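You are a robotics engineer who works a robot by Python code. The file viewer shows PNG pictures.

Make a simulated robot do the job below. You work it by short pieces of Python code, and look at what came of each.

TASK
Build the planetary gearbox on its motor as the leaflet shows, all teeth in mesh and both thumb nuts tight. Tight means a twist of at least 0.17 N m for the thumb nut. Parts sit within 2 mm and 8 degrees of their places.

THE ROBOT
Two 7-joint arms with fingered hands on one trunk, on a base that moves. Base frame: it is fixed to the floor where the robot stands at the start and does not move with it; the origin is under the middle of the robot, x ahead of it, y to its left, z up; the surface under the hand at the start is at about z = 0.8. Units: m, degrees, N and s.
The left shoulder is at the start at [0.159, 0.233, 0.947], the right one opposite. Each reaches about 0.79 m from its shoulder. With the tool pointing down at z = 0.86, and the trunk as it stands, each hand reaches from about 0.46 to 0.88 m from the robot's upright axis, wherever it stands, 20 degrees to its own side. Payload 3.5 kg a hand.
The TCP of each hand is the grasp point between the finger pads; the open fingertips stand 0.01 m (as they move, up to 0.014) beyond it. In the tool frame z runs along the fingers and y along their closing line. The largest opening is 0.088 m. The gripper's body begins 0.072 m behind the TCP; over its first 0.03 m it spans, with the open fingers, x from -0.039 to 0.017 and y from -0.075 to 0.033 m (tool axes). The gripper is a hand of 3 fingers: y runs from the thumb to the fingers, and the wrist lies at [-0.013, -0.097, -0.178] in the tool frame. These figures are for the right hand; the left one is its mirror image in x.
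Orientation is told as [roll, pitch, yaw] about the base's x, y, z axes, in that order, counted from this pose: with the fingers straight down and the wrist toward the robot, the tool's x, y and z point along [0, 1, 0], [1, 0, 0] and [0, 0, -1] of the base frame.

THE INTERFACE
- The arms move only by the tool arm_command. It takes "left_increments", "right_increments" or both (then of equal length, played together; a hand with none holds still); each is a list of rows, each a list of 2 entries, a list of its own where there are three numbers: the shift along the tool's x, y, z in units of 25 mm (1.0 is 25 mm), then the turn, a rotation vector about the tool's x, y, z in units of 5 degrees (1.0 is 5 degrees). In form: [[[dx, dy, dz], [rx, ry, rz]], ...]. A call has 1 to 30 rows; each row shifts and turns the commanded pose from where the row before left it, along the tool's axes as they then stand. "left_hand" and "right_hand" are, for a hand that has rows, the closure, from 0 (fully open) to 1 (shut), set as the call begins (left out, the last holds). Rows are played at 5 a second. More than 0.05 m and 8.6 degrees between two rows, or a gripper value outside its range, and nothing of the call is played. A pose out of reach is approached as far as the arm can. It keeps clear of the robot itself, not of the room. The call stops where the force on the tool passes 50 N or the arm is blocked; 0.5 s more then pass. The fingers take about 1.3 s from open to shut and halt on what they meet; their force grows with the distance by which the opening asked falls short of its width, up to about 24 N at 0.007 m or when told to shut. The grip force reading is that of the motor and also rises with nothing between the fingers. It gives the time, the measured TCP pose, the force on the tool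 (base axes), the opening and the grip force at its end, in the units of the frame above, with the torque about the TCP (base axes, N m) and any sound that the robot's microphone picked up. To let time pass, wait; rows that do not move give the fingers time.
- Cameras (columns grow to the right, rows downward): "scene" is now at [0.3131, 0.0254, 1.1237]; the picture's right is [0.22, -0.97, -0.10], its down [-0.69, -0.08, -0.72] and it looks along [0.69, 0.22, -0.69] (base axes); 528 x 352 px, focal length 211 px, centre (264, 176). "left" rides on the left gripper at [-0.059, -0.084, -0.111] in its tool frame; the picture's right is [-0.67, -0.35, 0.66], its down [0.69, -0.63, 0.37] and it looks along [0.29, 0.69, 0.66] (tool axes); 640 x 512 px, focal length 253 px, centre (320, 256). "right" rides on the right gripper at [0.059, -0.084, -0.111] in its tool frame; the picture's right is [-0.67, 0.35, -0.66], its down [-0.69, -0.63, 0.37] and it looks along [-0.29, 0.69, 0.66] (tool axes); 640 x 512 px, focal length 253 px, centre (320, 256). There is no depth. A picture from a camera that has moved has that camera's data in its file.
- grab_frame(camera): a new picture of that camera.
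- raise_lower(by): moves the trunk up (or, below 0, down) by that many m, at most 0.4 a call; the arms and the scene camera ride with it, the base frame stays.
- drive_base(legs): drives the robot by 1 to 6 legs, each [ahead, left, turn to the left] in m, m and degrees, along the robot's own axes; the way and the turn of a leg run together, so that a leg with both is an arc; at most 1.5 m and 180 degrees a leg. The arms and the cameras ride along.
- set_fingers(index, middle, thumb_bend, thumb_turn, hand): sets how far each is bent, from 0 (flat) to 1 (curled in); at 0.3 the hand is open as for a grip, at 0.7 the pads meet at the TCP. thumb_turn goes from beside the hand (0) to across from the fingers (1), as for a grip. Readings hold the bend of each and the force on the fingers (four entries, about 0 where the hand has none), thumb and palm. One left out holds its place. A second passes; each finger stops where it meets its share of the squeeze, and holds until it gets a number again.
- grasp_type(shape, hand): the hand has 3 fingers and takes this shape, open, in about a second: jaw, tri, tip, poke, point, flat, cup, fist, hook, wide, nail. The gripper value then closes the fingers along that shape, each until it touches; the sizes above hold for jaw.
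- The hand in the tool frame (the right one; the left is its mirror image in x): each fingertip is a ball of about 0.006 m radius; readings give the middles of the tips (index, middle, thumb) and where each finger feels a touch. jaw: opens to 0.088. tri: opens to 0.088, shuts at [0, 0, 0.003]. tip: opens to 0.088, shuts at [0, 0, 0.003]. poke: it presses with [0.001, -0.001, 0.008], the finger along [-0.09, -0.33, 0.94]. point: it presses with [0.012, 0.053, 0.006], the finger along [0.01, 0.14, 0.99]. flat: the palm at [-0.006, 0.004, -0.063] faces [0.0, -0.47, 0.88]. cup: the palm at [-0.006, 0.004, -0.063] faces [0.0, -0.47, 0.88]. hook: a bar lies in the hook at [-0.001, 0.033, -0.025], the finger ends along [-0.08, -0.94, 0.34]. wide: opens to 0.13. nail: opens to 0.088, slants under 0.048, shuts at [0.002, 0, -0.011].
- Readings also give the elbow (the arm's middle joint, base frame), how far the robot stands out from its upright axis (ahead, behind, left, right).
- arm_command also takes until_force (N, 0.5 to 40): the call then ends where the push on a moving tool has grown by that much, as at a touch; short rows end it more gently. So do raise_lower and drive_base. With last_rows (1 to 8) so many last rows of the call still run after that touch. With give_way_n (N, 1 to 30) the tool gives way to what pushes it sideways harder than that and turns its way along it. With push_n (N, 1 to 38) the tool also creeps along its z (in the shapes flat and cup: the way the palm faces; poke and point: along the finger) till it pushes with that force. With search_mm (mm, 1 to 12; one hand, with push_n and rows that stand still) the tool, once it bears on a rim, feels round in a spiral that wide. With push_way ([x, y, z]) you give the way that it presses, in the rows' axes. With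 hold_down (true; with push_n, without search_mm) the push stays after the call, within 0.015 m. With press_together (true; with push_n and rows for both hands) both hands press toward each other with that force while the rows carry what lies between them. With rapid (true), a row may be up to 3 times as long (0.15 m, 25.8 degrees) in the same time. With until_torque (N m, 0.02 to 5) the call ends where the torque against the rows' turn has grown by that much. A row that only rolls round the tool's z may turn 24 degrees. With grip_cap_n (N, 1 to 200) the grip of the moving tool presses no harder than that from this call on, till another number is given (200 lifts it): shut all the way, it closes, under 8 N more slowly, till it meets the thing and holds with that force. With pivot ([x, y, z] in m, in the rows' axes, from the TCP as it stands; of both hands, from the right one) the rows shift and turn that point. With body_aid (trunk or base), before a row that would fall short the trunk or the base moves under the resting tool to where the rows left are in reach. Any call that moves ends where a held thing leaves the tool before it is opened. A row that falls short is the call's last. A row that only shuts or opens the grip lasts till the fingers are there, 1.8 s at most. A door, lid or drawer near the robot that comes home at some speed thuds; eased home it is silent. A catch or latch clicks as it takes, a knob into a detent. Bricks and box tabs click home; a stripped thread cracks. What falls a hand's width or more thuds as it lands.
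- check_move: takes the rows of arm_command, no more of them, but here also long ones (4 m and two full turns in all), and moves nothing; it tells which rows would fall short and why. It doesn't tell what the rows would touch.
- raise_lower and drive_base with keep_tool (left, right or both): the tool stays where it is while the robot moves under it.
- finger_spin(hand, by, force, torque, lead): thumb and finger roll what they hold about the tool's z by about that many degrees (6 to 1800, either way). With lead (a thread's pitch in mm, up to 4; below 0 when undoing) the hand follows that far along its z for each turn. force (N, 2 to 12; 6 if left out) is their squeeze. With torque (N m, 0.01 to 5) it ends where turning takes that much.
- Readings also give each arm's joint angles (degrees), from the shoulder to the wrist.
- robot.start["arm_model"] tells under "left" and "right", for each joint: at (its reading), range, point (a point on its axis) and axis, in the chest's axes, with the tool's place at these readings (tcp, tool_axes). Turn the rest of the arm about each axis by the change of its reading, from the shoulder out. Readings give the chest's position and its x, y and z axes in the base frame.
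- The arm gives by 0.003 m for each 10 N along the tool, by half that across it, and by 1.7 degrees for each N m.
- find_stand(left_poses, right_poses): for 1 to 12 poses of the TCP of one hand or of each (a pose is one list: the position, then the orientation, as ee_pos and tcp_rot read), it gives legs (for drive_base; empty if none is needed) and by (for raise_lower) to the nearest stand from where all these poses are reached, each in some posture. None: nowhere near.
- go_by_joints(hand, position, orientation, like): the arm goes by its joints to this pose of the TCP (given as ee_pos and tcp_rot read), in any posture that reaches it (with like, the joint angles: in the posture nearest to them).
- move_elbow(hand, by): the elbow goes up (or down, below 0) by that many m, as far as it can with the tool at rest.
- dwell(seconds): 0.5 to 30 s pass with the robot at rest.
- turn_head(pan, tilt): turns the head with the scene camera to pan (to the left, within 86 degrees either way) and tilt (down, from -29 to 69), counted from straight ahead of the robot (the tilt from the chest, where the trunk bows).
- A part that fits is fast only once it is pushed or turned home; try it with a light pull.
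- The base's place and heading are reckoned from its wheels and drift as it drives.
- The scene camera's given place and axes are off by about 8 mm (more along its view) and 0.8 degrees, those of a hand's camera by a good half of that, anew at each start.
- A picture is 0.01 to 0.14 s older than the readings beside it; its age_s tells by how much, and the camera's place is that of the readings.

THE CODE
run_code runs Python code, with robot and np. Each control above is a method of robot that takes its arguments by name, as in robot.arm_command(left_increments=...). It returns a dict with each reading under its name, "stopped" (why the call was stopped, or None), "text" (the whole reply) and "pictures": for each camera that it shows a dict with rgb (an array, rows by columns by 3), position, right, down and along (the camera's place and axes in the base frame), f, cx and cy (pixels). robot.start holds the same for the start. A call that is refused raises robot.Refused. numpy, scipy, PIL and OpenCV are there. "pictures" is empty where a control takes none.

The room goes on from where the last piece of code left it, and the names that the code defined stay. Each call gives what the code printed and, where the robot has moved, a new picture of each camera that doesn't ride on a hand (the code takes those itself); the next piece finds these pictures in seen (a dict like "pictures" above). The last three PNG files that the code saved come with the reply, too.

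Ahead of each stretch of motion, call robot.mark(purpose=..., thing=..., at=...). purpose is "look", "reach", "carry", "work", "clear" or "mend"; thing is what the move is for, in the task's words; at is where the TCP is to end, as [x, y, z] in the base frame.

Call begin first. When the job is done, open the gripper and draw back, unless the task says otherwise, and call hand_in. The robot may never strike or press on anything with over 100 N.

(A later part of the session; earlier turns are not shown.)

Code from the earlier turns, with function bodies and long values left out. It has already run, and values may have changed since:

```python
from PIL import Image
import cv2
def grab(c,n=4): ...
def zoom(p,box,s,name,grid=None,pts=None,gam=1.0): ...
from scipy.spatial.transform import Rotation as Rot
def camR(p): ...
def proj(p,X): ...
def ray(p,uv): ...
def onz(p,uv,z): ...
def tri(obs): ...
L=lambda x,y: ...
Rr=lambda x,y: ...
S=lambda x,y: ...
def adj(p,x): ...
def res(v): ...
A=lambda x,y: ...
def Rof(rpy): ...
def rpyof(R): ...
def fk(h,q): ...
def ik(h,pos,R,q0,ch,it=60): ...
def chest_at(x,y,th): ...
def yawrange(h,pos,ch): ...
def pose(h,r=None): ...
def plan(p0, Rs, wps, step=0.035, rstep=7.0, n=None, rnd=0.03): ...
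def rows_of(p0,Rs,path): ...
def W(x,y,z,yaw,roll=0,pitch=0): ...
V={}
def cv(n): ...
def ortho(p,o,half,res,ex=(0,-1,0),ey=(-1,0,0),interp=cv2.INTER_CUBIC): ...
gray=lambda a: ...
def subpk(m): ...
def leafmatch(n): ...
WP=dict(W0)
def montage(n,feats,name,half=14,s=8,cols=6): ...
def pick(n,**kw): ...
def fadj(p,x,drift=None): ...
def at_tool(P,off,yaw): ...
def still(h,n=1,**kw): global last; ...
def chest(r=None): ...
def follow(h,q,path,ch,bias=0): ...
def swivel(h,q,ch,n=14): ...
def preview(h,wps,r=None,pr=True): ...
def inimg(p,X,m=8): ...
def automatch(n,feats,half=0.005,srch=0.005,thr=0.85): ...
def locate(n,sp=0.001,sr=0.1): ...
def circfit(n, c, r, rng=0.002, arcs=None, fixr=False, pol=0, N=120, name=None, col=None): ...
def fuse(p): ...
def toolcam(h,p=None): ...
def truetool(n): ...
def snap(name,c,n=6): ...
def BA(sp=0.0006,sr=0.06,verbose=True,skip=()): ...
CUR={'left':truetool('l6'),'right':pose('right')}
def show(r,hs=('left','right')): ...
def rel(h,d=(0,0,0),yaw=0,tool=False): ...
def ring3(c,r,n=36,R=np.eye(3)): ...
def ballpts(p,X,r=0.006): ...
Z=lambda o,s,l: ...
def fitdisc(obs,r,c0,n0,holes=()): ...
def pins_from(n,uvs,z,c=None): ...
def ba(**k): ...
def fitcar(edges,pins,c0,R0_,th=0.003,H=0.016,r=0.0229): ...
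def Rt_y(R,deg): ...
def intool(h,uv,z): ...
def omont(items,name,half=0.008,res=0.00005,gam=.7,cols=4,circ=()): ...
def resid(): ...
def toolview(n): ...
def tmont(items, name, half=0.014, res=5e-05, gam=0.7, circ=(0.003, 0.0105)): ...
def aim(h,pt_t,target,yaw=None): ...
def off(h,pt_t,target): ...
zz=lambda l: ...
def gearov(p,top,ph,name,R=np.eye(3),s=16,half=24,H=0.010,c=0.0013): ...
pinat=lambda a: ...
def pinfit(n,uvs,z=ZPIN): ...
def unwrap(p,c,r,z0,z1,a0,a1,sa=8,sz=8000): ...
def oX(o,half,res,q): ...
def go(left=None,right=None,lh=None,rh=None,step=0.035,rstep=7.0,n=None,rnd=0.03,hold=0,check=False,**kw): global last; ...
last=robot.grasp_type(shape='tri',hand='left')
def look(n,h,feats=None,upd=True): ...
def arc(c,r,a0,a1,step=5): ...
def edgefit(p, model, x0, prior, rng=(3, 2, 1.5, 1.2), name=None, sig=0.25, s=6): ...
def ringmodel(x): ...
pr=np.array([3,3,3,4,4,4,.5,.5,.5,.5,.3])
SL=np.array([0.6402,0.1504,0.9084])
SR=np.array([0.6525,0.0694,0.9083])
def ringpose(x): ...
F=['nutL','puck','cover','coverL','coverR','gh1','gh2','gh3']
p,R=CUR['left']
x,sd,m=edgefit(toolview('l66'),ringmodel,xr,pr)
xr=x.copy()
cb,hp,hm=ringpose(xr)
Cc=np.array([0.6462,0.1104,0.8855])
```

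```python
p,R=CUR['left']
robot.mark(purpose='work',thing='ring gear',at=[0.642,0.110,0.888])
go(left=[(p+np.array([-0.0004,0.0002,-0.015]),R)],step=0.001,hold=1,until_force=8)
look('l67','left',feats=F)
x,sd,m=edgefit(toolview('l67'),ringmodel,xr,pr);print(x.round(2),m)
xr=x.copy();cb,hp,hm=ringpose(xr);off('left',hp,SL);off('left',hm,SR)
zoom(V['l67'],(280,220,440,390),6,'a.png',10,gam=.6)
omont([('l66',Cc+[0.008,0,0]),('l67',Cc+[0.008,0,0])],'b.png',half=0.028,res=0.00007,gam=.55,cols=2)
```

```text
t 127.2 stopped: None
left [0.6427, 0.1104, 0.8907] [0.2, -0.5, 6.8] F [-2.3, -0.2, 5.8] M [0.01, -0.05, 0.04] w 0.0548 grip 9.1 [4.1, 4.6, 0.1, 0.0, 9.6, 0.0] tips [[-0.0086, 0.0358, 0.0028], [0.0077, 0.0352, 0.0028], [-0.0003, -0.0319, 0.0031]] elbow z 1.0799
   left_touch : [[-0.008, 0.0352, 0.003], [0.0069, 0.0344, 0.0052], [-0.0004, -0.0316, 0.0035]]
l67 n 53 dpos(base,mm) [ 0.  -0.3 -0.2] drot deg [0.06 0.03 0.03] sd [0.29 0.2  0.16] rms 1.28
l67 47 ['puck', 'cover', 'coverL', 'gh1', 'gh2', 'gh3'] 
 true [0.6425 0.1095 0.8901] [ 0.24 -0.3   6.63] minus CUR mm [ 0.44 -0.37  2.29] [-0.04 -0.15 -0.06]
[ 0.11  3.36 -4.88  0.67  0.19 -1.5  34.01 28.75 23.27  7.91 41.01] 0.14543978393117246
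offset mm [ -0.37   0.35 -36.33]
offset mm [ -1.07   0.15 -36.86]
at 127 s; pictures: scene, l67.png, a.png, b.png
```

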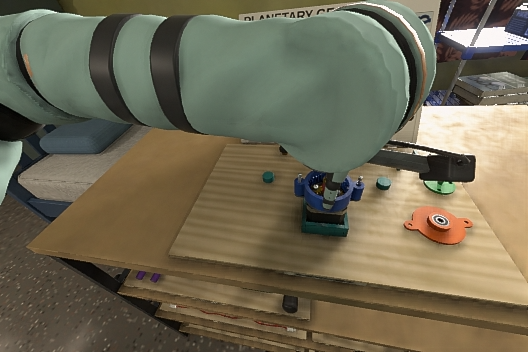

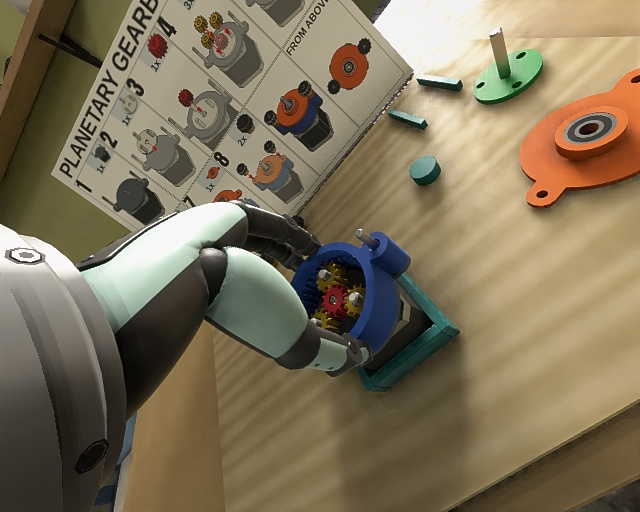

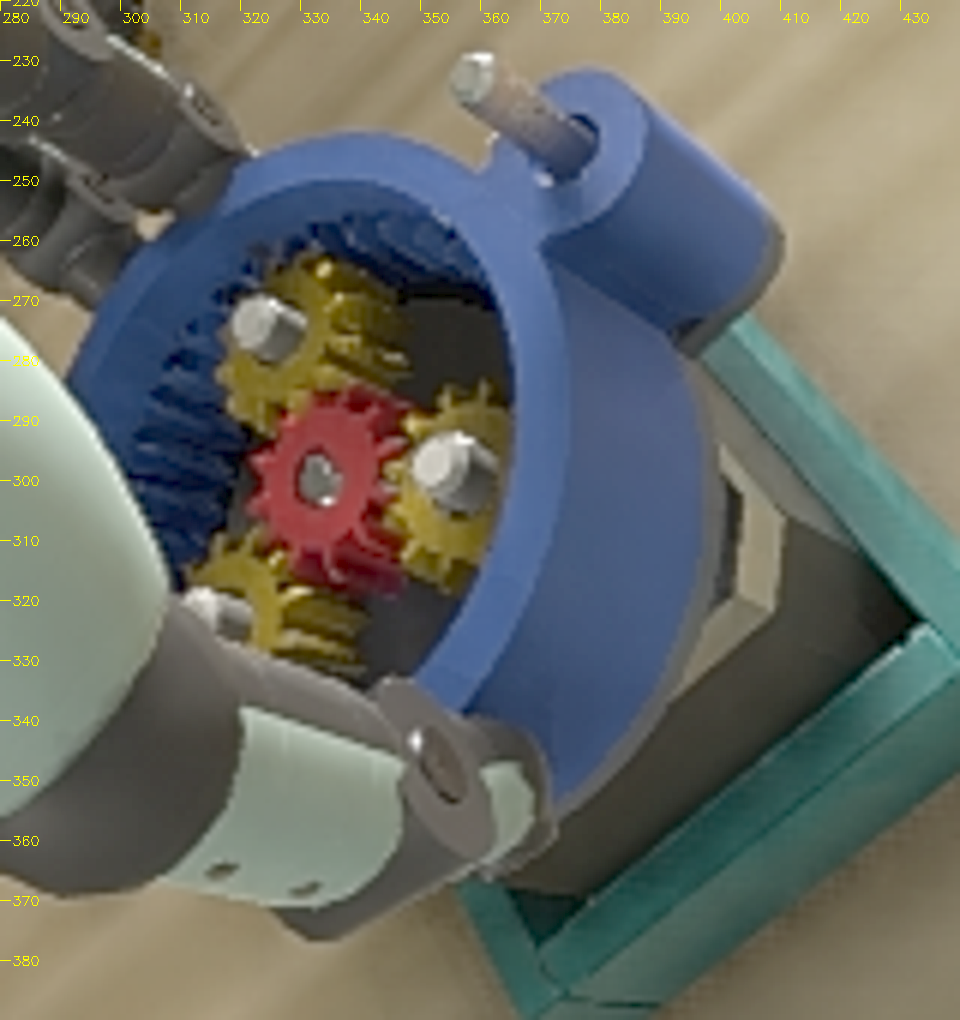

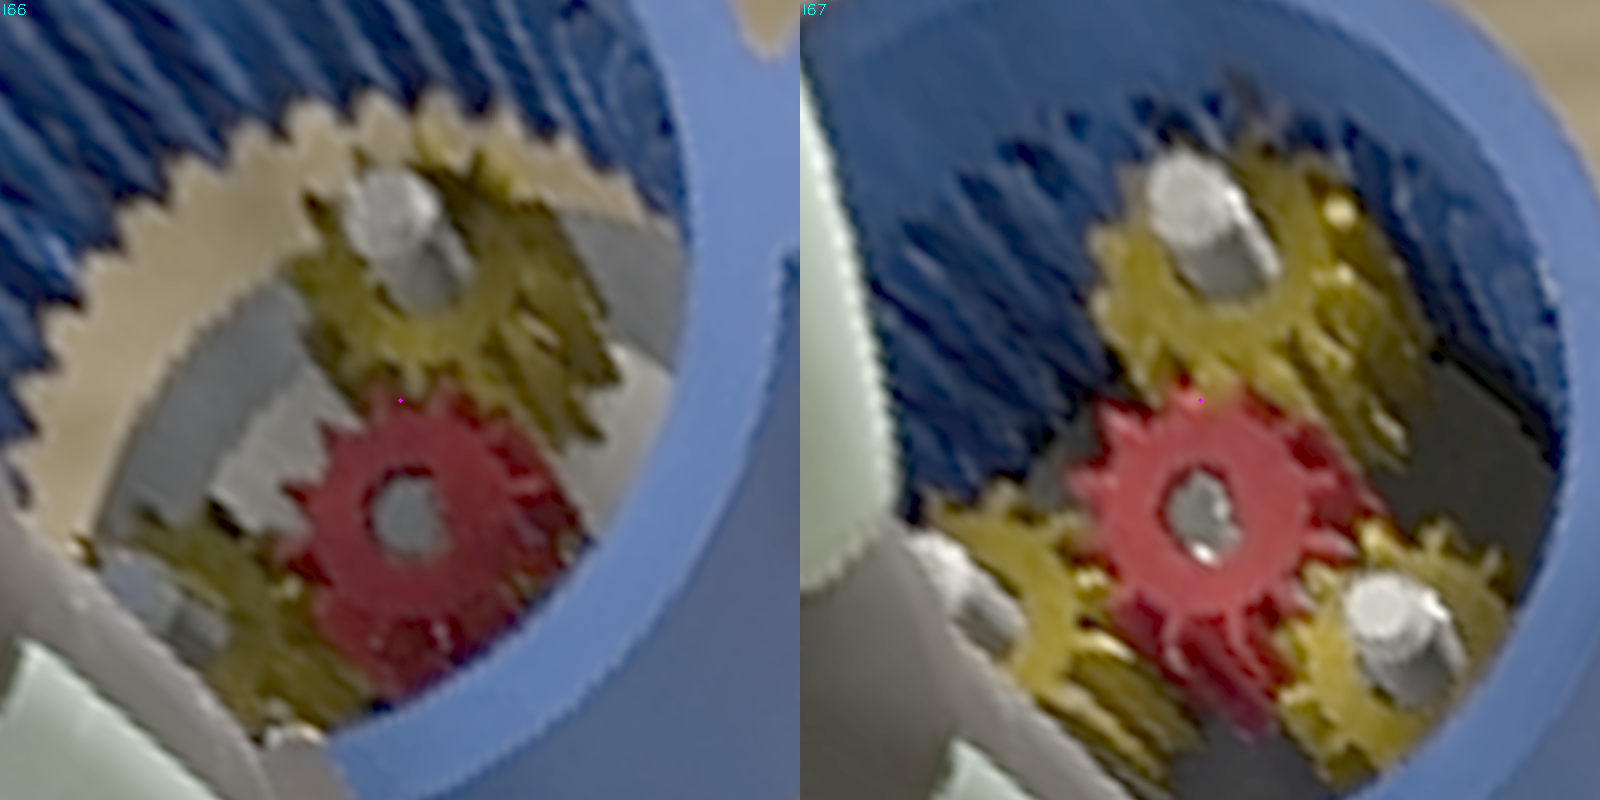

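```python
GC=(WP['gh1']+WP['gh2']+WP['gh3'])/3;print(GC,[WP[k] for k in ('gh1','gh2','gh3')])
c=[]
for n in V:
    if V[n]['cam']!='left':continue
    p=cv(n);X=GC+[0,0,0.02];uv=proj(p,X);d=X-p['position']
    if d@p['along']>0 and 20<uv[0]<620 and 20<uv[1]<490: c.append((round(np.linalg.norm(d),3),n,uv.round(0),np.degrees(np.arctan2(-d[1],-d[0])).round(0)))
c.sort(key=lambda a:a[0]);print(c)
```

```text
[ 0.7707 -0.0799  0.8152] [array([ 0.7831, -0.0667,  0.8152]), array([ 0.7757, -0.0974,  0.8152]), array([ 0.7532, -0.0756,  0.8152])]
[(np.float64(0.139), 'l34', array([617.,  84.]), np.float64(141.0)), (np.float64(0.181), 'l30', array([573., 189.]), np.float64(131.0)), (np.float64(0.289), 'l39', array([609.,  75.]), np.float64(148.0)), (np.float64(0.291), 'l67', array([500.,  54.]), np.float64(149.0)), (np.float64(0.297), 'l46', array([259., 163.]), np.float64(174.0)), (np.float64(0.297), 'l47', array([259., 163.]), np.float64(174.0)), (np.float64(0.298), 'l66', array([504.,  67.]), np.float64(149.0)), (np.float64(0.299), 'l42', array([566.,  42.]), np.float64(147.0)), (np.float64(0.3), 'l65', array([504.,  70.]), np.float64(149.0)), (np.float64(0.301), 'l43', array([557.,  35.]), np.float64(147.0)), (np.float64(0.307), 'l54', array([225., 214.]), np.float64(114.0)), (np.float64(0.309), 'l53', array([226., 214.]), np.float64(114.0)), (np.float64(0.314), 'l64', array([510.,  90.]), np.float64(149.0)), (np.float64(0.315), 'l63', array([507.,  96.]), np.float64(149.0)), (np.float64(0.319), 'l45', array([521.,  79.]), np.float64(149.0)), (np.float64(0.321), 'l50', array([371., 114.]), np.float64(147.0)), (np.float64(0.331), 'l49', array([378., 127.]), np.float64(147.0)), (np.float64(0.332), 'l26', array([395., 115.]), np.float64(141.0)), (np.float64(0.333), 'l48', array([380.,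 127.]), np.float64(147.0)), (np.float64(0.335), 'l29', array([407., 124.]), np.float64(139.0)), (np.float64(0.336), 'l28', array([407., 126.]), np.float64(139.0)), (np.float64(0.339), 'l27', array([407., 127.]), np.float64(139.0)), (np.float64(0.339), 'l52', array([277., 240.]), np.float64(113.0)), (np.float64(0.354), 'l51', array([365., 163.]), np.float64(139.0)), (np.float64(0.36), 'l56', array([263., 242.]), np.float64(123.0)), (np.float64(0.36), 'l57', array([263., 242.]), np.float64(123.0)), (np.float64(0.366), 'l55', array([269., 245.]), np.float64(123.0)), (np.float64(0.472), 'l59', array([190., 214.]), np.float64(119.0)), (np.float64(0.473), 'l60', array([191., 214.]), np.float64(119.0)), (np.float64(0.473), 'l61', array([191., 214.]), np.float64(119.0)), (np.float64(0.475), 'l62', array([237., 223.]), np.float64(121.0)), (np.float64(0.483), 'l58', array([212., 222.]), np.float64(120.0)), (np.float64(0.642), 'l0', array([523.,  30.]), np.float64(138.0))]
at 127 s; pictures: none, as the robot has not moved
```

```python
def sideview(n,X,hw=0.03,hh=0.03,res=0.0001,gam=.8):
    p=cv(n);d=X-p['position'];d/=np.linalg.norm(d);ex=np.cross(d,[0,0,1]);ex/=np.linalg.norm(ex);ey=np.cross(d,ex)
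    a=ortho(p,X,hw,res,ex=ex,ey=ey);a=np.ascontiguousarray((255*(a/255.)**gam).astype(np.uint8));cv2.putText(a,n,(2,14),0,0.5,(0,255,255),1);return a
Image.fromarray(np.vstack([np.hstack([sideview(n,GC+[0,0,0.015],0.032,res=0.00013) for n in r]) for r in (['l34','l30','l67'],['l46','l54','l45'])])).save('a.png')
omont([(n,np.array([0.770,-0.0793,0.853])) for n in ['l34','l30','l67','l46','l54','l45']],'b.png',half=0.01,res=0.00005,cols=3,circ=(0.004,))
```

```text
at 127 s; pictures: a.png, b.png
```

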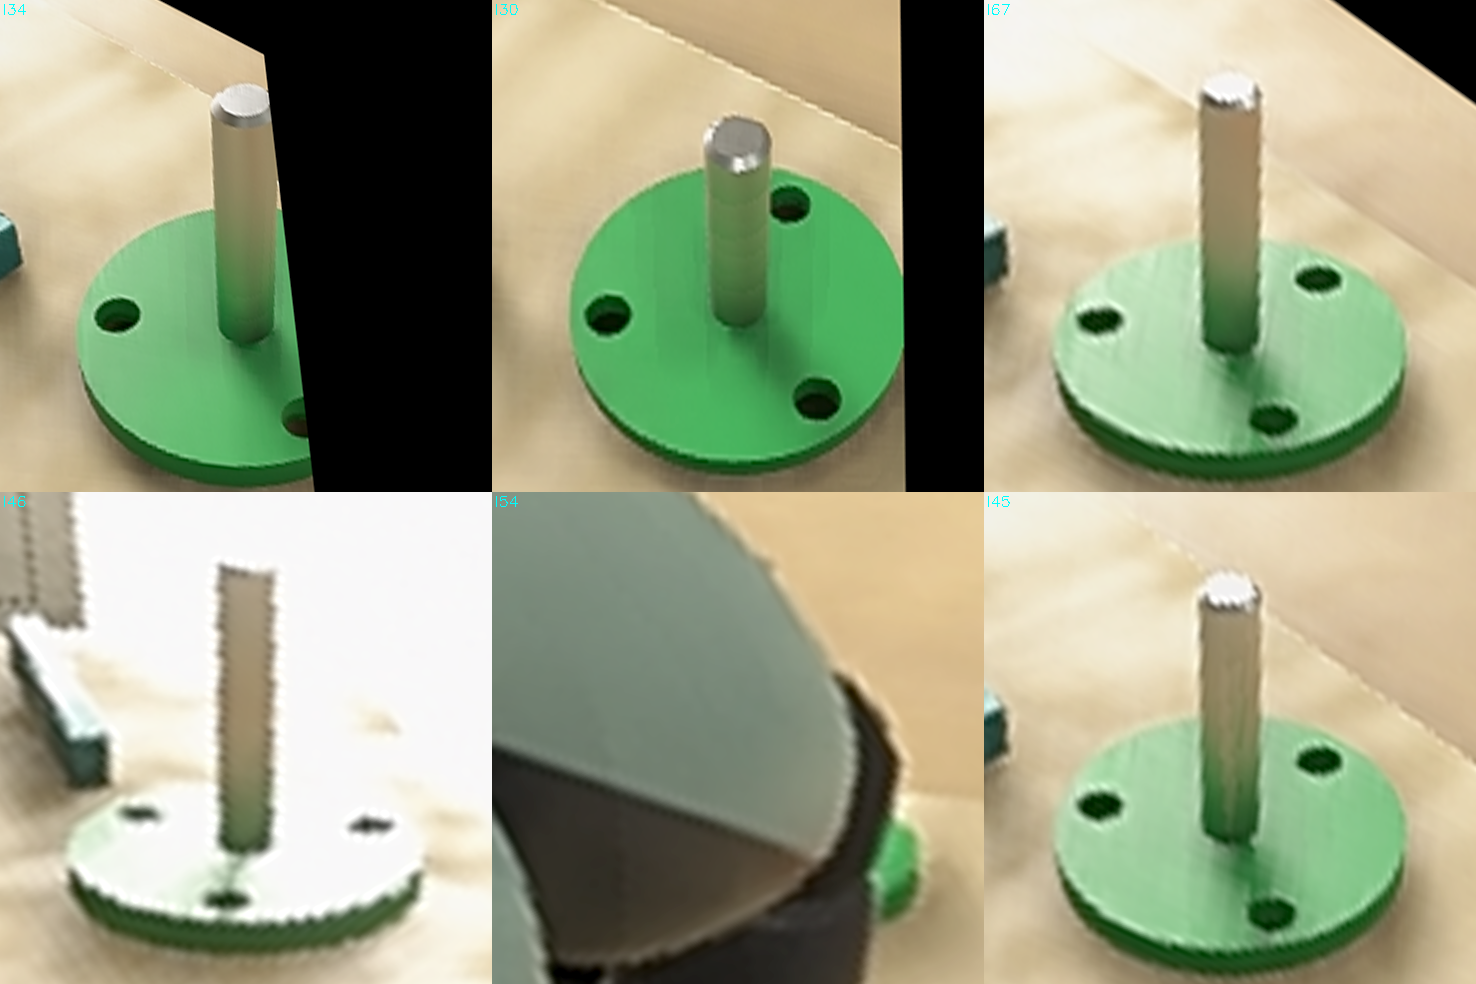

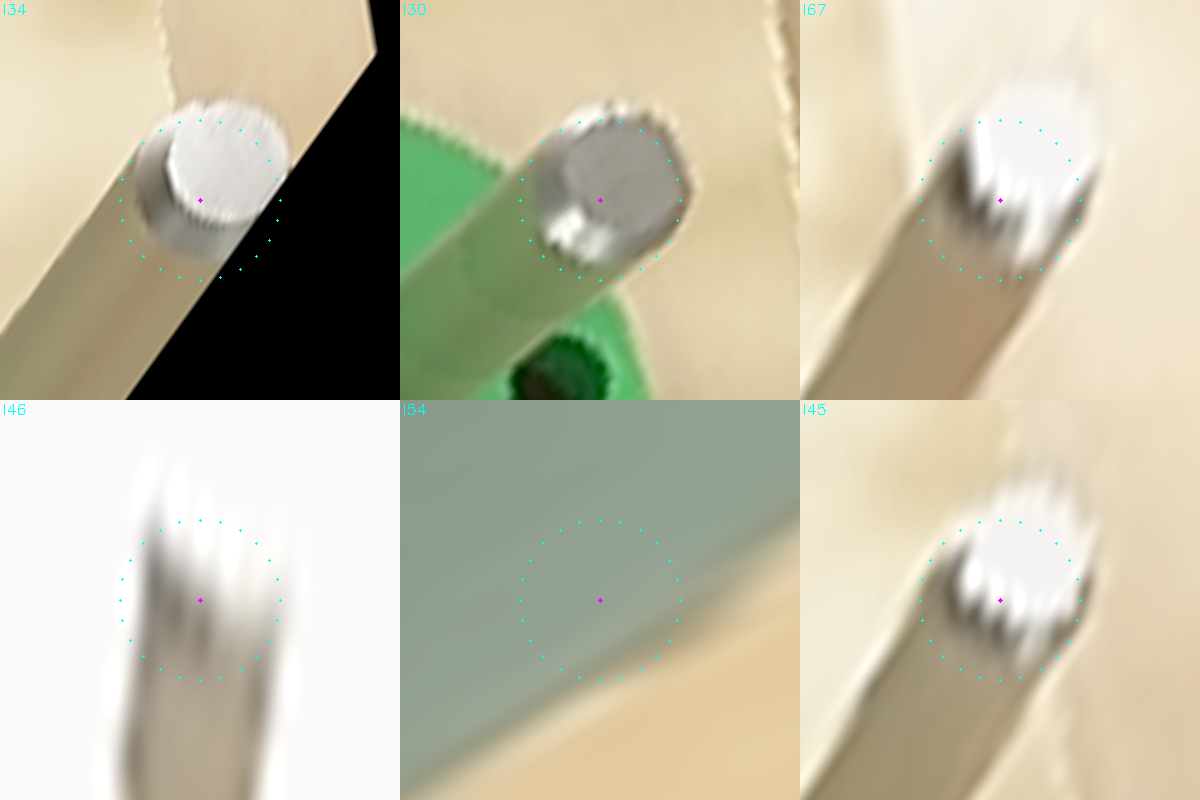

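```python
p,R=CUR['left']
print(preview('left',[(p+[0,0,0.04],R),W(0.72,0.0,0.93,5),W(GC[0],GC[1],0.88,5),W(GC[0],GC[1],0.833,5)],pr=True))
robot.mark(purpose='clear',thing='ring gear',at=[0.645,0.105,0.935])
still('left',2,left_hand=0.08)
go(left=[(p+np.array([0,0,0.012]),R),W(0.646,0.104,0.935,6)],step=0.015,hold=1)
look('l68','left',feats=F)
zoom(V['l68'],(300,230,460,400),6,'a.png',10,gam=.6)
```

```text
[0.6425 0.1095 0.9301] [ 0. -0.  7.] q [ 137.   49.  -78.  110.  117. -110.  127.] elbow [0.487 0.391 1.101]
[0.72 0.   0.93] [0. 0. 5.] q [ 136.   25.  -76.   75.  109. -107.  113.] elbow [0.518 0.269 1.074]
[ 0.7707 -0.0799  0.88  ] [0. 0. 5.] q [134.  -0. -76.  36.  99. -96.  94.] elbow [0.499 0.151 1.023]
[ 0.7707 -0.0799  0.833 ] [0. 0. 5.] q [130.   1. -79.  41.  95. -92.  98.] elbow [0.508 0.161 1.001]
(np.float64(1.0013558554908883), np.float64(22.90858485560242))
t 129.1 stopped: None
left [0.6428, 0.1101, 0.8895] [0.2, -0.3, 6.7] F [0.2, -0.1, -0.2] M [0.0, 0.02, 0.01] w 0.0808 grip 0.0 [0.0, 0.0, 0.0, 0.0, 0.0, 0.1] tips [[-0.0079, 0.0462, 0.0029], [0.0079, 0.0467, 0.0034], [0.0002, -0.0471, 0.0019]] elbow z 1.0803
   left_mean force : [-0.06, -0.02, 0.36]
   right_mean force : [0.01, -0.26, 0.0]
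t 130.7 stopped: None
left [0.6463, 0.1067, 0.934] [0.1, 0.3, 6.2] F [0.0, 0.5, 0.2] M [0.01, 0.01, 0.0] w 0.0808 grip 0.0 [0.0, 0.0, 0.0, 0.0, 0.1, 0.0] tips [[-0.0079, 0.0462, 0.0029], [0.0067, 0.0456, 0.0028], [0.0002, -0.0471, 0.0019]] elbow z 1.1044
l68 n 55 dpos(base,mm) [ 0.8  -1.83  0.39] drot deg [-0.01  0.04  0.03] sd [0.32 0.22 0.16] rms 0.48
l68 48 ['puck', 'cover', 'coverL', 'coverR', 'gh1', 'gh2', 'gh3'] 
 true [0.6463 0.1043 0.9341] [0.15 0.4  6.2 ] minus CUR mm [ 0.26  0.29 -0.92] [0.15 0.4  0.2 ]
at 131 s; pictures: scene, l68.png, a.png
```

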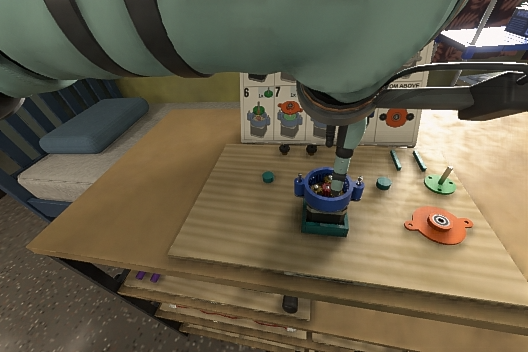

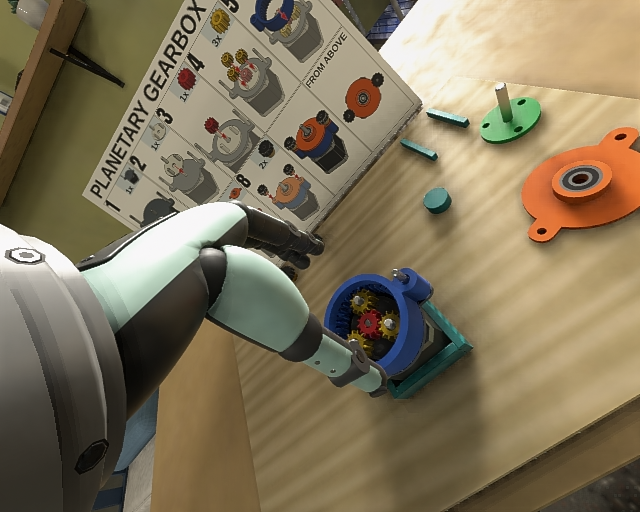

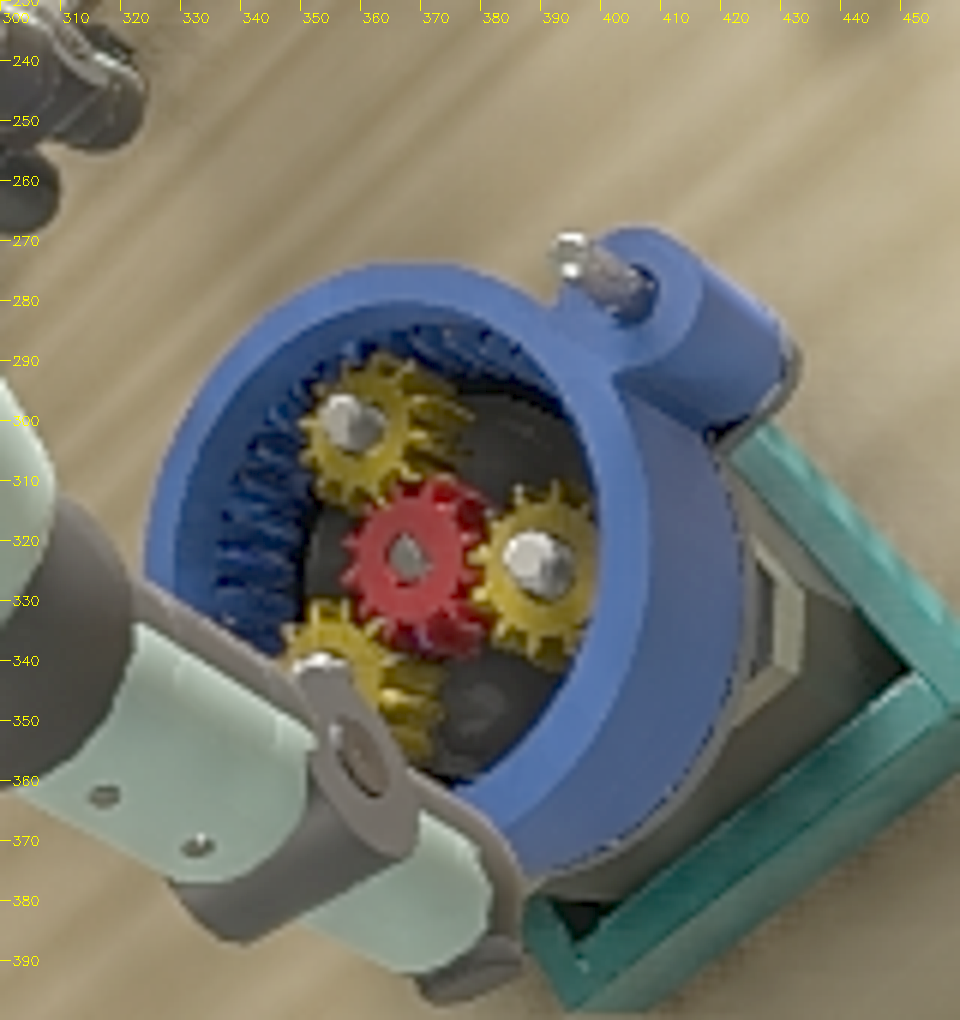

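```python
def ringw(arcsO,arcsI,lugs=((-1,110,260),)):
    def model(x):
        # world: centre top (mm), yaw of lug line (deg)
        A=[arc((0,0,0),0.034,a,b) for a,b in arcsO]+[arc((0,0,0),0.0288,a,b) for a,b in arcsI]+[arc((s*0.041,0,0),0.00795,a,b,10) for s,a,b in lugs]
        P=np.vstack([a[0] for a in A]);T=np.vstack([a[1] for a in A]);R=Rot.from_euler('z',x[3],degrees=True).as_matrix()
        return P@R.T+x[:3]*1e-3,T@R.T
    return model
xw,sd,m=edgefit(cv('l68'),ringw([(205,320),(70,160)],[(70,320)],((-1,80,230),)),np.array([646.2,110.4,894.5,98.6]),np.array([2,2,2,2]),name='f.png');print(xw,sd,m)
C=np.array([xw[0]*1e-3,xw[1]*1e-3,0.8855])
for z in (0.8903,0.8915):pinfit('l68',[(356.8,298.3),(388.0,322.3)],z)
pinfit('l68',[(367.8,322.5)],0.8855)
print(onz(cv('l68'),(394.8,272),0.9084))
pinfit('l67',[(322.2,272.5),(353,297.5)],0.8903)
omont([('l67',C+[0,0,0.005]),('l68',C+[0,0,0.005])],'b.png',half=0.028,res=0.00007,gam=.6,cols=2,circ=(0.018,))
```

```text
[647.0564 110.1776 893.7426  98.3028] [0.0909 0.0548 0.1598 0.1204] 0.10233809738313226
[0.6652 0.1077 0.8903] 0.0183 -7.9
[0.6367 0.0946 0.8903] 0.0187 -123.5
[0.6645 0.1071 0.8915] 0.0177 -9.9
[0.6362 0.0942 0.8915] 0.0193 -124.1
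[0.6468 0.1099 0.8855] 0.0004 -126.6
[0.6529 0.0691 0.9084]
[0.6646 0.108  0.8903] 0.0176 -7.0
[0.636  0.0952 0.8903] 0.0186 -126.3
at 131 s; pictures: f.png, b.png
```

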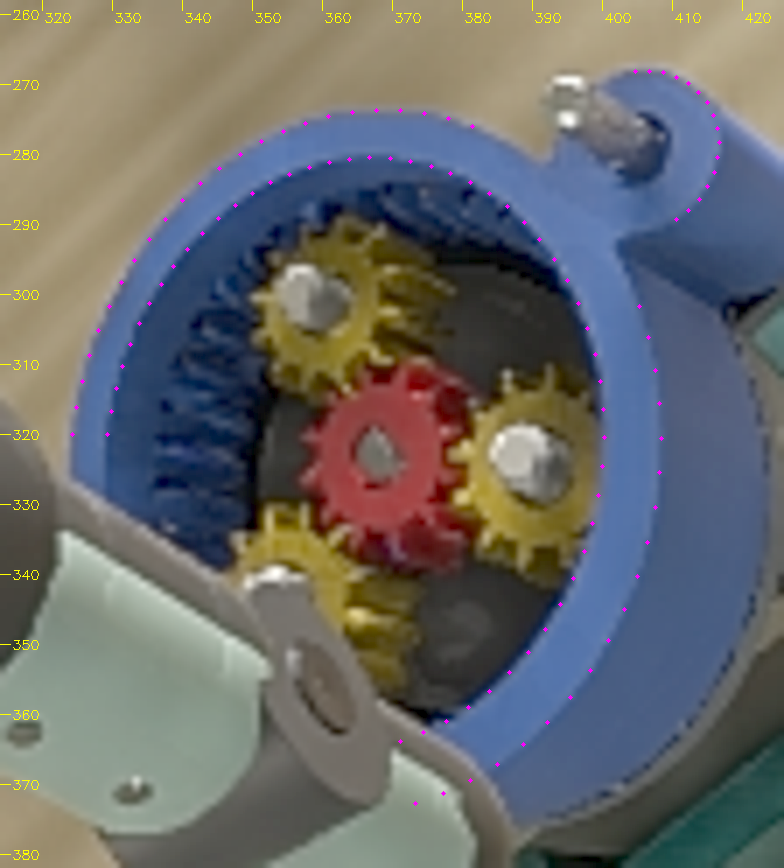

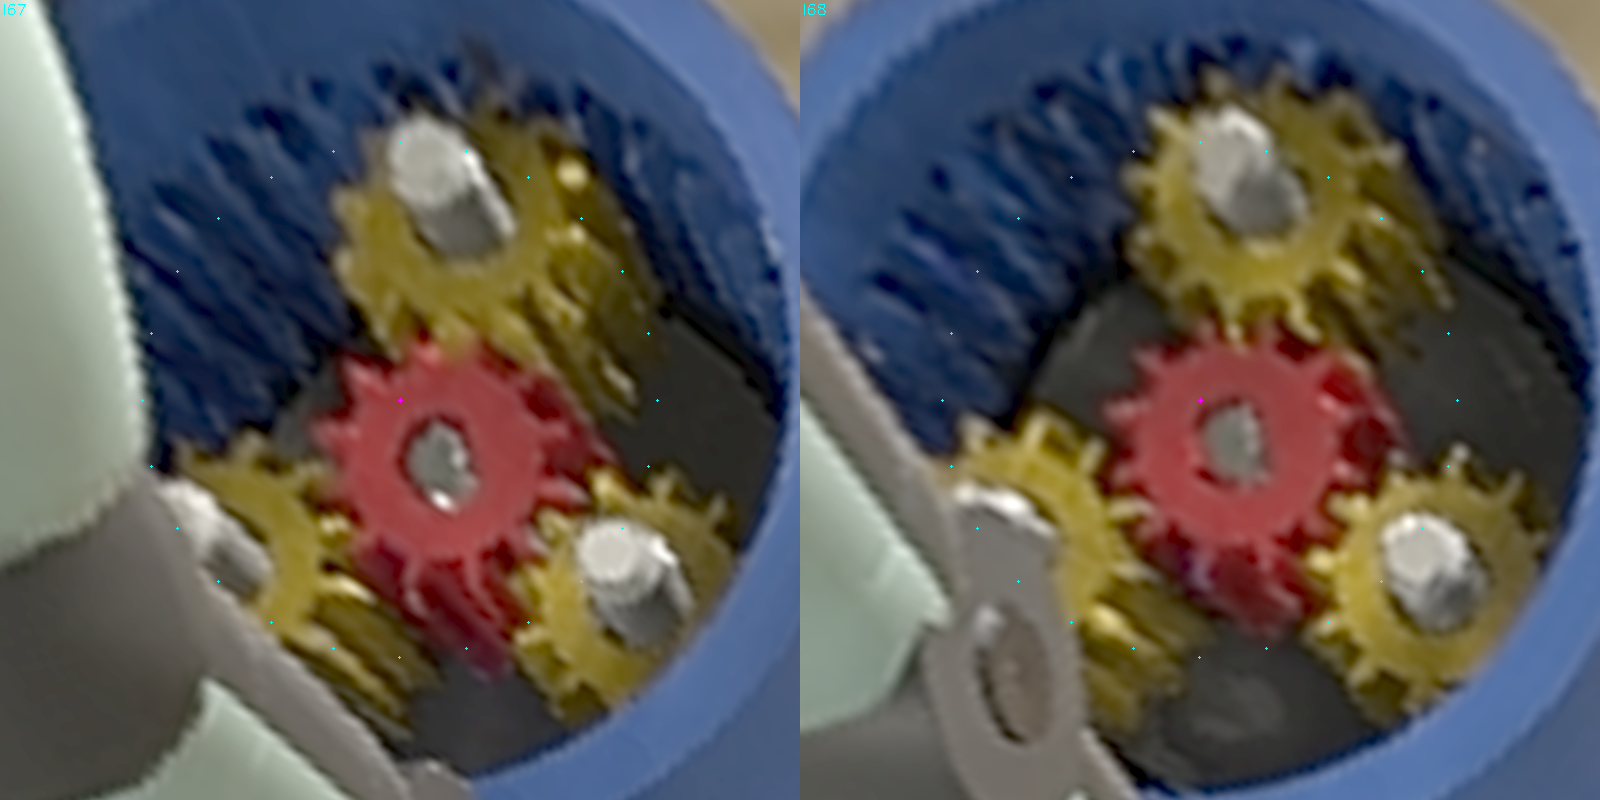

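```python
C=np.array([0.6468,0.1099,0.8855]);ALPHA=-5.7
robot.mark(purpose='reach',thing='green output disc',at=[GC[0],GC[1],0.834])
go(left=[W(0.70,0.03,0.935,5),W(GC[0]-0.002,GC[1]+0.003,0.895,4),W(GC[0],GC[1],0.868,4)],lh=0.55,hold=2)
F2=['puck','cover','coverL','coverR','gh1','gh2','gh3']
look('l69','left',feats=F2)
```

```text
t 133.0 stopped: None
left [0.7515, -0.0517, 0.9035] [-0.2, -0.4, 4.4] F [-0.5, 1.3, -0.4] M [-0.05, 0.01, 0.0] w 0.0395 grip 0.1 [0.0, 0.0, 0.1, 0.0, 0.0, 0.0] tips [[-0.0068, 0.0243, 0.0033], [0.0079, 0.0258, 0.0034], [-0.0001, -0.0271, 0.0029]] elbow z 1.0483
   left hand out of reach, approached as far as the arm can : row 9 (row 9: the arm would meet the robot's body; short by 0.024 m and 0.0 degrees)
 CUR from reading left
l69 n 29 dpos(base,mm) [ 1.75 -1.07  0.32] drot deg [-0.   -0.02  0.07] sd [0.22 0.24 0.13] rms 0.86
l69 22 ['puck', 'cover', 'coverL', 'coverR', 'gh1', 'gh2', 'gh3'] 
 true [ 0.7527 -0.0524  0.9033] [-0.14 -0.27  4.42] minus CUR mm [ 1.17 -0.67 -0.22] [0.06 0.13 0.02]
at 133 s; pictures: scene, l69.png
```

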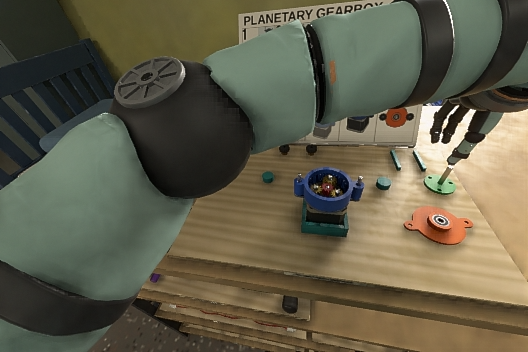

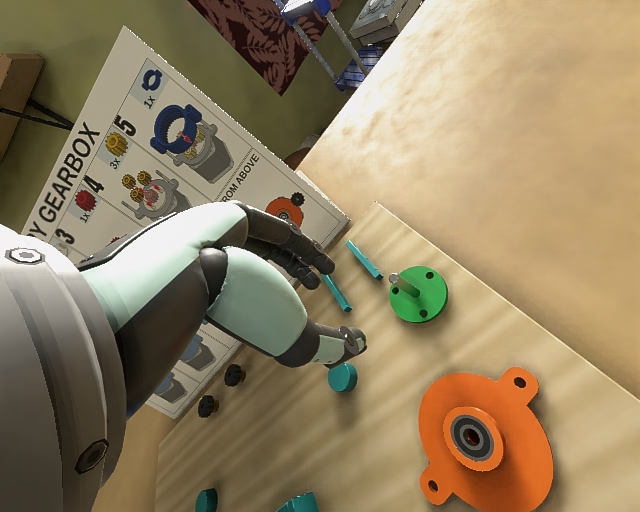

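```python
print(last['left_joint angles'],last['left_elbow'])
for yw in (4,-10,-20,-35,-50,-60):
    print('---',yw);go(left=[W(GC[0]-0.003,GC[1]+0.004,0.885,yw),W(GC[0],GC[1],0.865,yw),W(GC[0],GC[1],0.833,yw)],check=True)
```

```text
[135.0, 11.5, -76.5, 56.1, 102.6, -100.9, 103.8] [0.5169, 0.2103, 1.0483]
--- 4
[ 0.7677 -0.0759  0.885 ] [0. 0. 4.] q [134.   3. -76.  41. 100. -96.  95.] elbow [0.505 0.163 1.027]
[ 0.7707 -0.0799  0.865 ] [0. 0. 4.] q [133.   1. -77.  40.  98. -94.  95.] elbow [0.505 0.158 1.016]
[ 0.7707 -0.0799  0.833 ] [0. 0. 4.] q [130.   1. -79.  43.  95. -92.  97.] elbow [0.511 0.164 1.001]
left hand would fall short: row 1, 2, 3 (row 1: the arm would meet the robot's body; short by 0.008 m and 0.0 degrees; no clear posture reaches the last pose from here; it does with the base 0.1 m ahead and 0.0 to the left; it does with the tool turned by [1.0, -15.0, 0.0] degrees about the base axes; with body_aid the robot looks for a place from which the rows are in reach)
left fingertips at the last pose, as now bent (base frame): [[0.796, -0.083, 0.831], [0.795, -0.069, 0.831], [0.742, -0.08, 0.832]]
--- -10
[ 0.7677 -0.0759  0.885 ] [  0.   0. -10.] q [131.   8. -73.  49.  97. -90.  82.] elbow [0.518 0.191 1.023]
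[ 0.7707 -0.0799  0.865 ] [  0.   0. -10.] q [130.   6. -74.  48.  95. -87.  81.] elbow [0.519 0.188 1.012]
[ 0.7707 -0.0799  0.833 ] [  0.   0. -10.] q [127.   7. -76.  50.  92. -85.  83.] elbow [0.523 0.192 0.996]
every row is in reach
left fingertips at the last pose, as now bent (base frame): [[0.794, -0.09, 0.832], [0.797, -0.075, 0.831], [0.743, -0.073, 0.833]]
--- -20
[ 0.7677 -0.0759  0.885 ] [  0.   0. -20.] q [129.  10. -70.  51.  96. -85.  70.] elbow [0.524 0.206 1.017]
[ 0.7707 -0.0799  0.865 ] [  0.   0. -20.] q [127.   9. -71.  50.  94. -83.  70.] elbow [0.525 0.202 1.006]
[ 0.7707 -0.0799  0.833 ] [  0.   0. -20.] q [124.   9. -73.  53.  91. -80.  71.] elbow [0.529 0.206 0.989]
every row is in reach
left fingertips at the last pose, as now bent (base frame): [[0.791, -0.094, 0.831], [0.797, -0.08, 0.831], [0.744, -0.069, 0.832]]
--- -35
[ 0.7677 -0.0759  0.885 ] [  0.   0. -35.] q [126.  12. -65.  51.  98. -81.  50.] elbow [0.53  0.218 1.005]
[ 0.7707 -0.0799  0.865 ] [  0.   0. -35.] q [124.  10. -66.  50.  96. -79.  50.] elbow [0.53  0.214 0.994]
[ 0.7707 -0.0799  0.833 ] [  0.   0. -35.] q [121.  10. -67.  53.  93. -76.  51.] elbow [0.534 0.219 0.977]
every row is in reach
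left fingertips at the last pose, as now bent (base frame): [[0.786, -0.099, 0.832], [0.795, -0.087, 0.831], [0.747, -0.063, 0.833]]
--- -50
[ 0.7677 -0.0759  0.885 ] [  0.   0. -50.] q [124.  11. -59.  46. 104. -80.  29.] elbow [0.531 0.217 0.995]
[ 0.7707 -0.0799  0.865 ] [  0.   0. -50.] q [122.   9. -60.  46. 102. -78.  28.] elbow [0.531 0.214 0.984]
[ 0.7707 -0.0799  0.833 ] [  0.   0. -50.] q [119.  10. -61.  48.  99. -75.  28.] elbow [0.534 0.22  0.966]
every row is in reach
left fingertips at the last pose, as now bent (base frame): [[0.781, -0.103, 0.831], [0.792, -0.093, 0.831], [0.752, -0.057, 0.832]]
--- -60
[ 0.7677 -0.0759  0.885 ] [  0.   0. -60.] q [123.   8. -55.  40. 109. -82.  14.] elbow [0.529 0.208 0.991]
[ 0.7707 -0.0799  0.865 ] [  0.   0. -60.] q [122.   7. -55.  39. 107. -80.  12.] elbow [0.529 0.204 0.981]
[ 0.7707 -0.0799  0.833 ] [  0.   0. -60.] q [118.   8. -57.  42. 104. -77.  12.] elbow [0.532 0.211 0.962]
every row is in reach
left fingertips at the last pose, as now bent (base frame): [[0.776, -0.104, 0.832], [0.789, -0.097, 0.832], [0.756, -0.055, 0.833]]
at 133 s; pictures: scene
```

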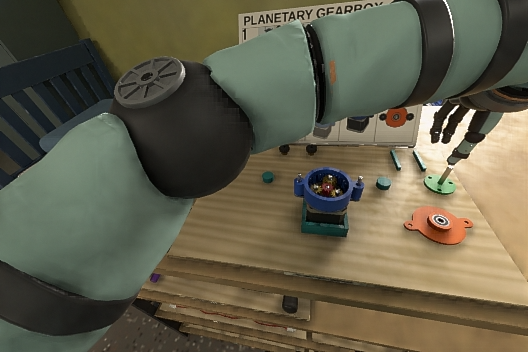

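```python
go(left=[W(GC[0]-0.003,GC[1]+0.004,0.885,-14),W(GC[0],GC[1],0.862,-20),W(GC[0],GC[1],0.835,-20)],step=0.02,rnd=0.012,hold=2)
look('l70','left',feats=F2)
def greenmodel(arcs,holes=(0,1,2),sgn=1):
    # x: top centre (mm), rotvec(deg; z = phase of hole 0), R, rh, Rp
    def model(x):
        A=[arc((0,0,0),x[6]*1e-3,a,b) for a,b in arcs]+[arc((x[8]*1e-3*np.cos(np.radians(120*k)),x[8]*1e-3*np.sin(np.radians(120*k)),0),x[7]*1e-3,0,340,20) for k in holes]
        P=np.vstack([a[0] for a in A]);T=np.vstack([a[1] for a in A]);R=Rot.from_rotvec(np.radians([x[3],x[4],0])).as_matrix()@Rot.from_euler('z',x[5],degrees=True).as_matrix()
        return P@R.T+x[:3]*1e-3,T@R.T
    return model
xg,sd,m=edgefit(cv('l69'),greenmodel([(-140,50)]),np.array([770.7,-79.9,815.5,0,0,46.6,23,3.1,18]),np.array([2,2,1,.1,.1,3,.5,.3,.1]),name='f.png');print(xg.round(2),sd.round(2),m)
zoom(V['l70'],(270,230,420,380),6,'a.png',10,gam=.7)
```

```text
t 135.9 stopped: None
left [0.7699, -0.0779, 0.8365] [-0.3, -0.1, -20.2] F [-0.3, 0.7, 0.4] M [-0.02, -0.01, -0.03] w 0.0395 grip 0.0 [0.0, 0.1, 0.1, 0.1, 0.0, 0.1] tips [[-0.0068, 0.0243, 0.0033], [0.0079, 0.0258, 0.0034], [-0.0001, -0.0271, 0.0029]] elbow z 0.9927
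   left_mean force : [-0.07, -0.22, -0.16]
   right_mean force : [-0.17, 0.08, -0.15]
l70 n 4 dpos(base,mm) [ 0.31 -0.86  0.82] drot deg [0.02 0.   0.03] sd [0.3  0.28 0.37] rms 3.16
l70 0 ['puck', 'coverR', 'gh1', 'gh2'] 
 true [ 0.7702 -0.0791  0.8372] [ -0.14   0.04 -20.32] minus CUR mm [-0.46  0.78  2.19] [-0.14  0.04 -0.32]
[770.43 -79.95 815.63   0.    -0.01  46.53  23.28   2.98  18.01] [0.39 0.14 0.77 0.1  0.1  0.18 0.11 0.04 0.07] 0.10419915991144091
at 136 s; pictures: scene, l70.png, f.png, a.png
```

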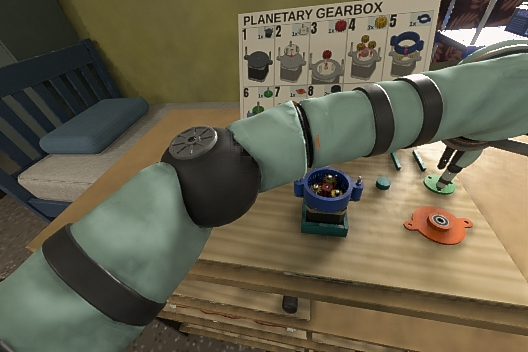

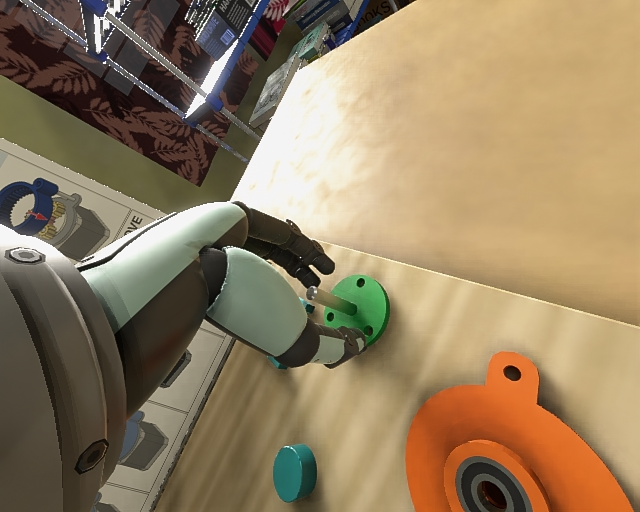

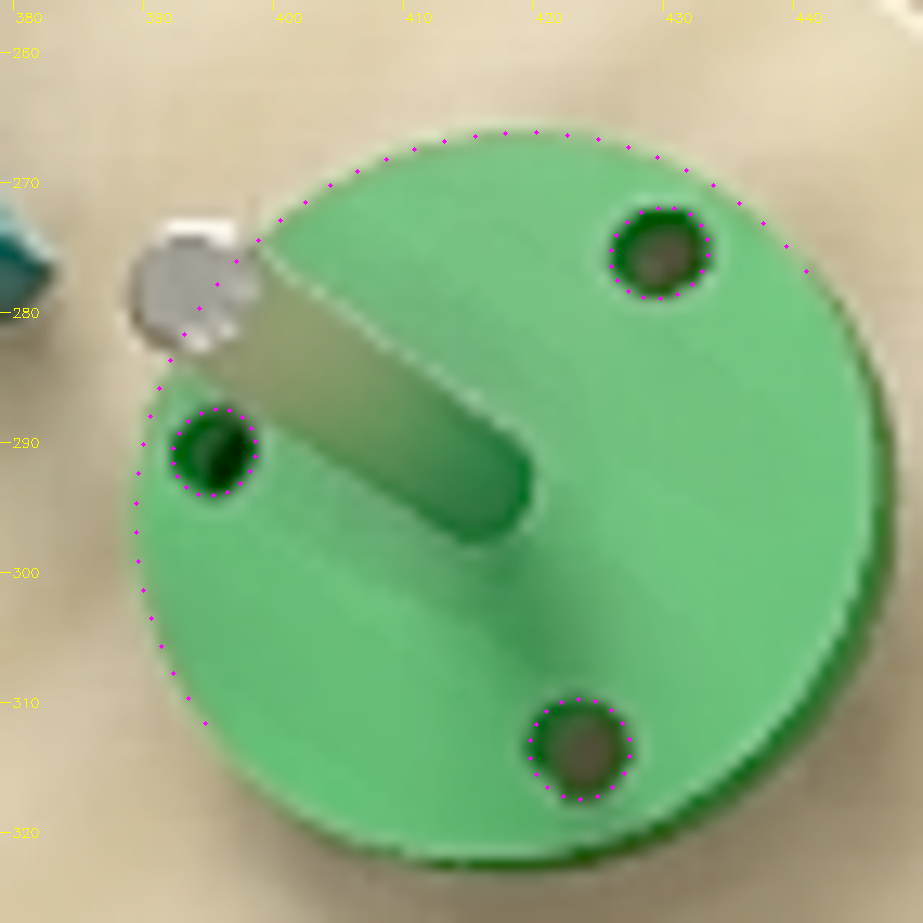

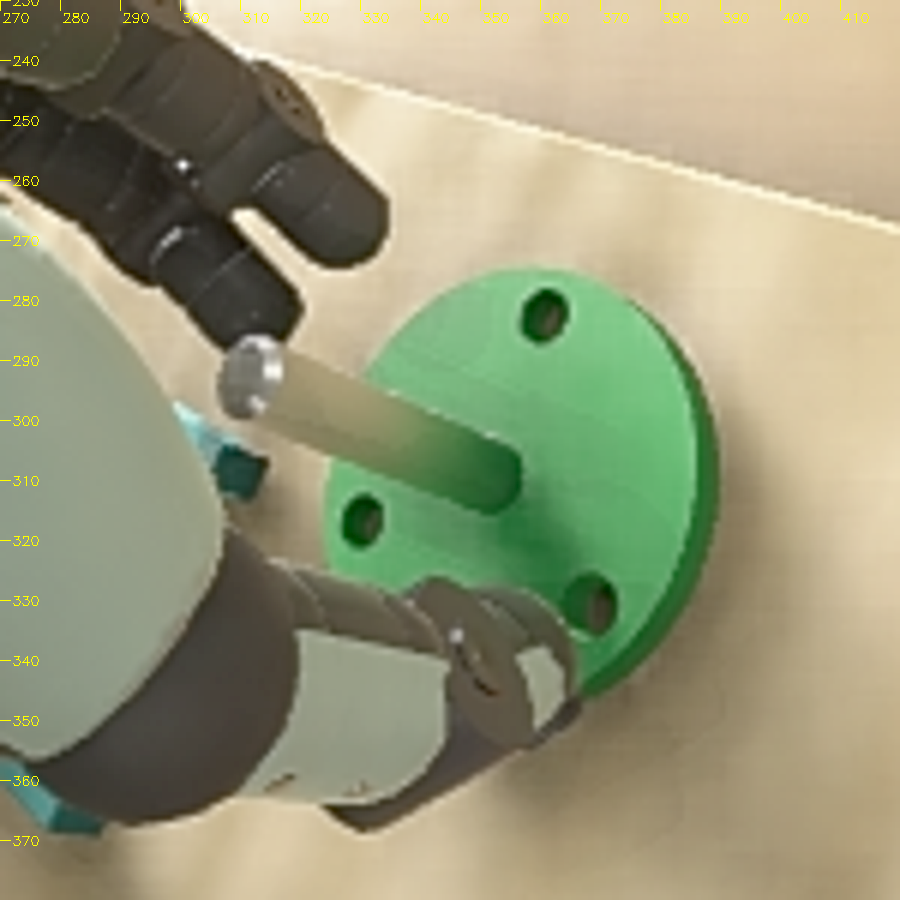

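```python
R0=Rof([0,0,0])
def upview(n):
    q=dict(toolview(n))
    for k in ('position','right','down','along'): q[k]=R0@np.array(q[k])
    return q
gm=greenmodel([(-60,-5),(-240,-65)][:1]+[(-200,-60)])
prg=np.array([2,2,2,.5,.5,3,.3,.1,.05])
xg,sd,m=edgefit(upview('l70'),gm,np.array([0.5,-0.5,-21.5,0,0,66.6,23.2,3.0,18]),prg,name='f.png');print(xg.round(2),sd.round(2),m)
print('shaft top',onz(upview('l70'),(311.0,292.8),xg[2]*1e-3+0.039), onz(upview('l70'),(311.0,292.8),xg[2]*1e-3+0.040))
print(tri([('l69',(393.0,278.5)),('l70',(311,292.8))]) if False else '')
print(onz(cv('l69'),(393.2,278.5),0.8546),onz(cv('l69'),(393.2,278.5),0.8556))
```

```text
[  0.5   -0.6  -21.4    0.47  -0.08  67.06  23.44   2.99  18.  ] [0.35 0.22 0.54 0.26 0.31 0.2  0.1  0.03 0.05] 0.11483107941589486
shaft top [ 0.0001 -0.0009  0.0176] [-0.0008 -0.0015  0.0186]

[ 0.7699 -0.0797  0.8546] [ 0.7692 -0.0799  0.8556]
at 136 s; pictures: f.png
```

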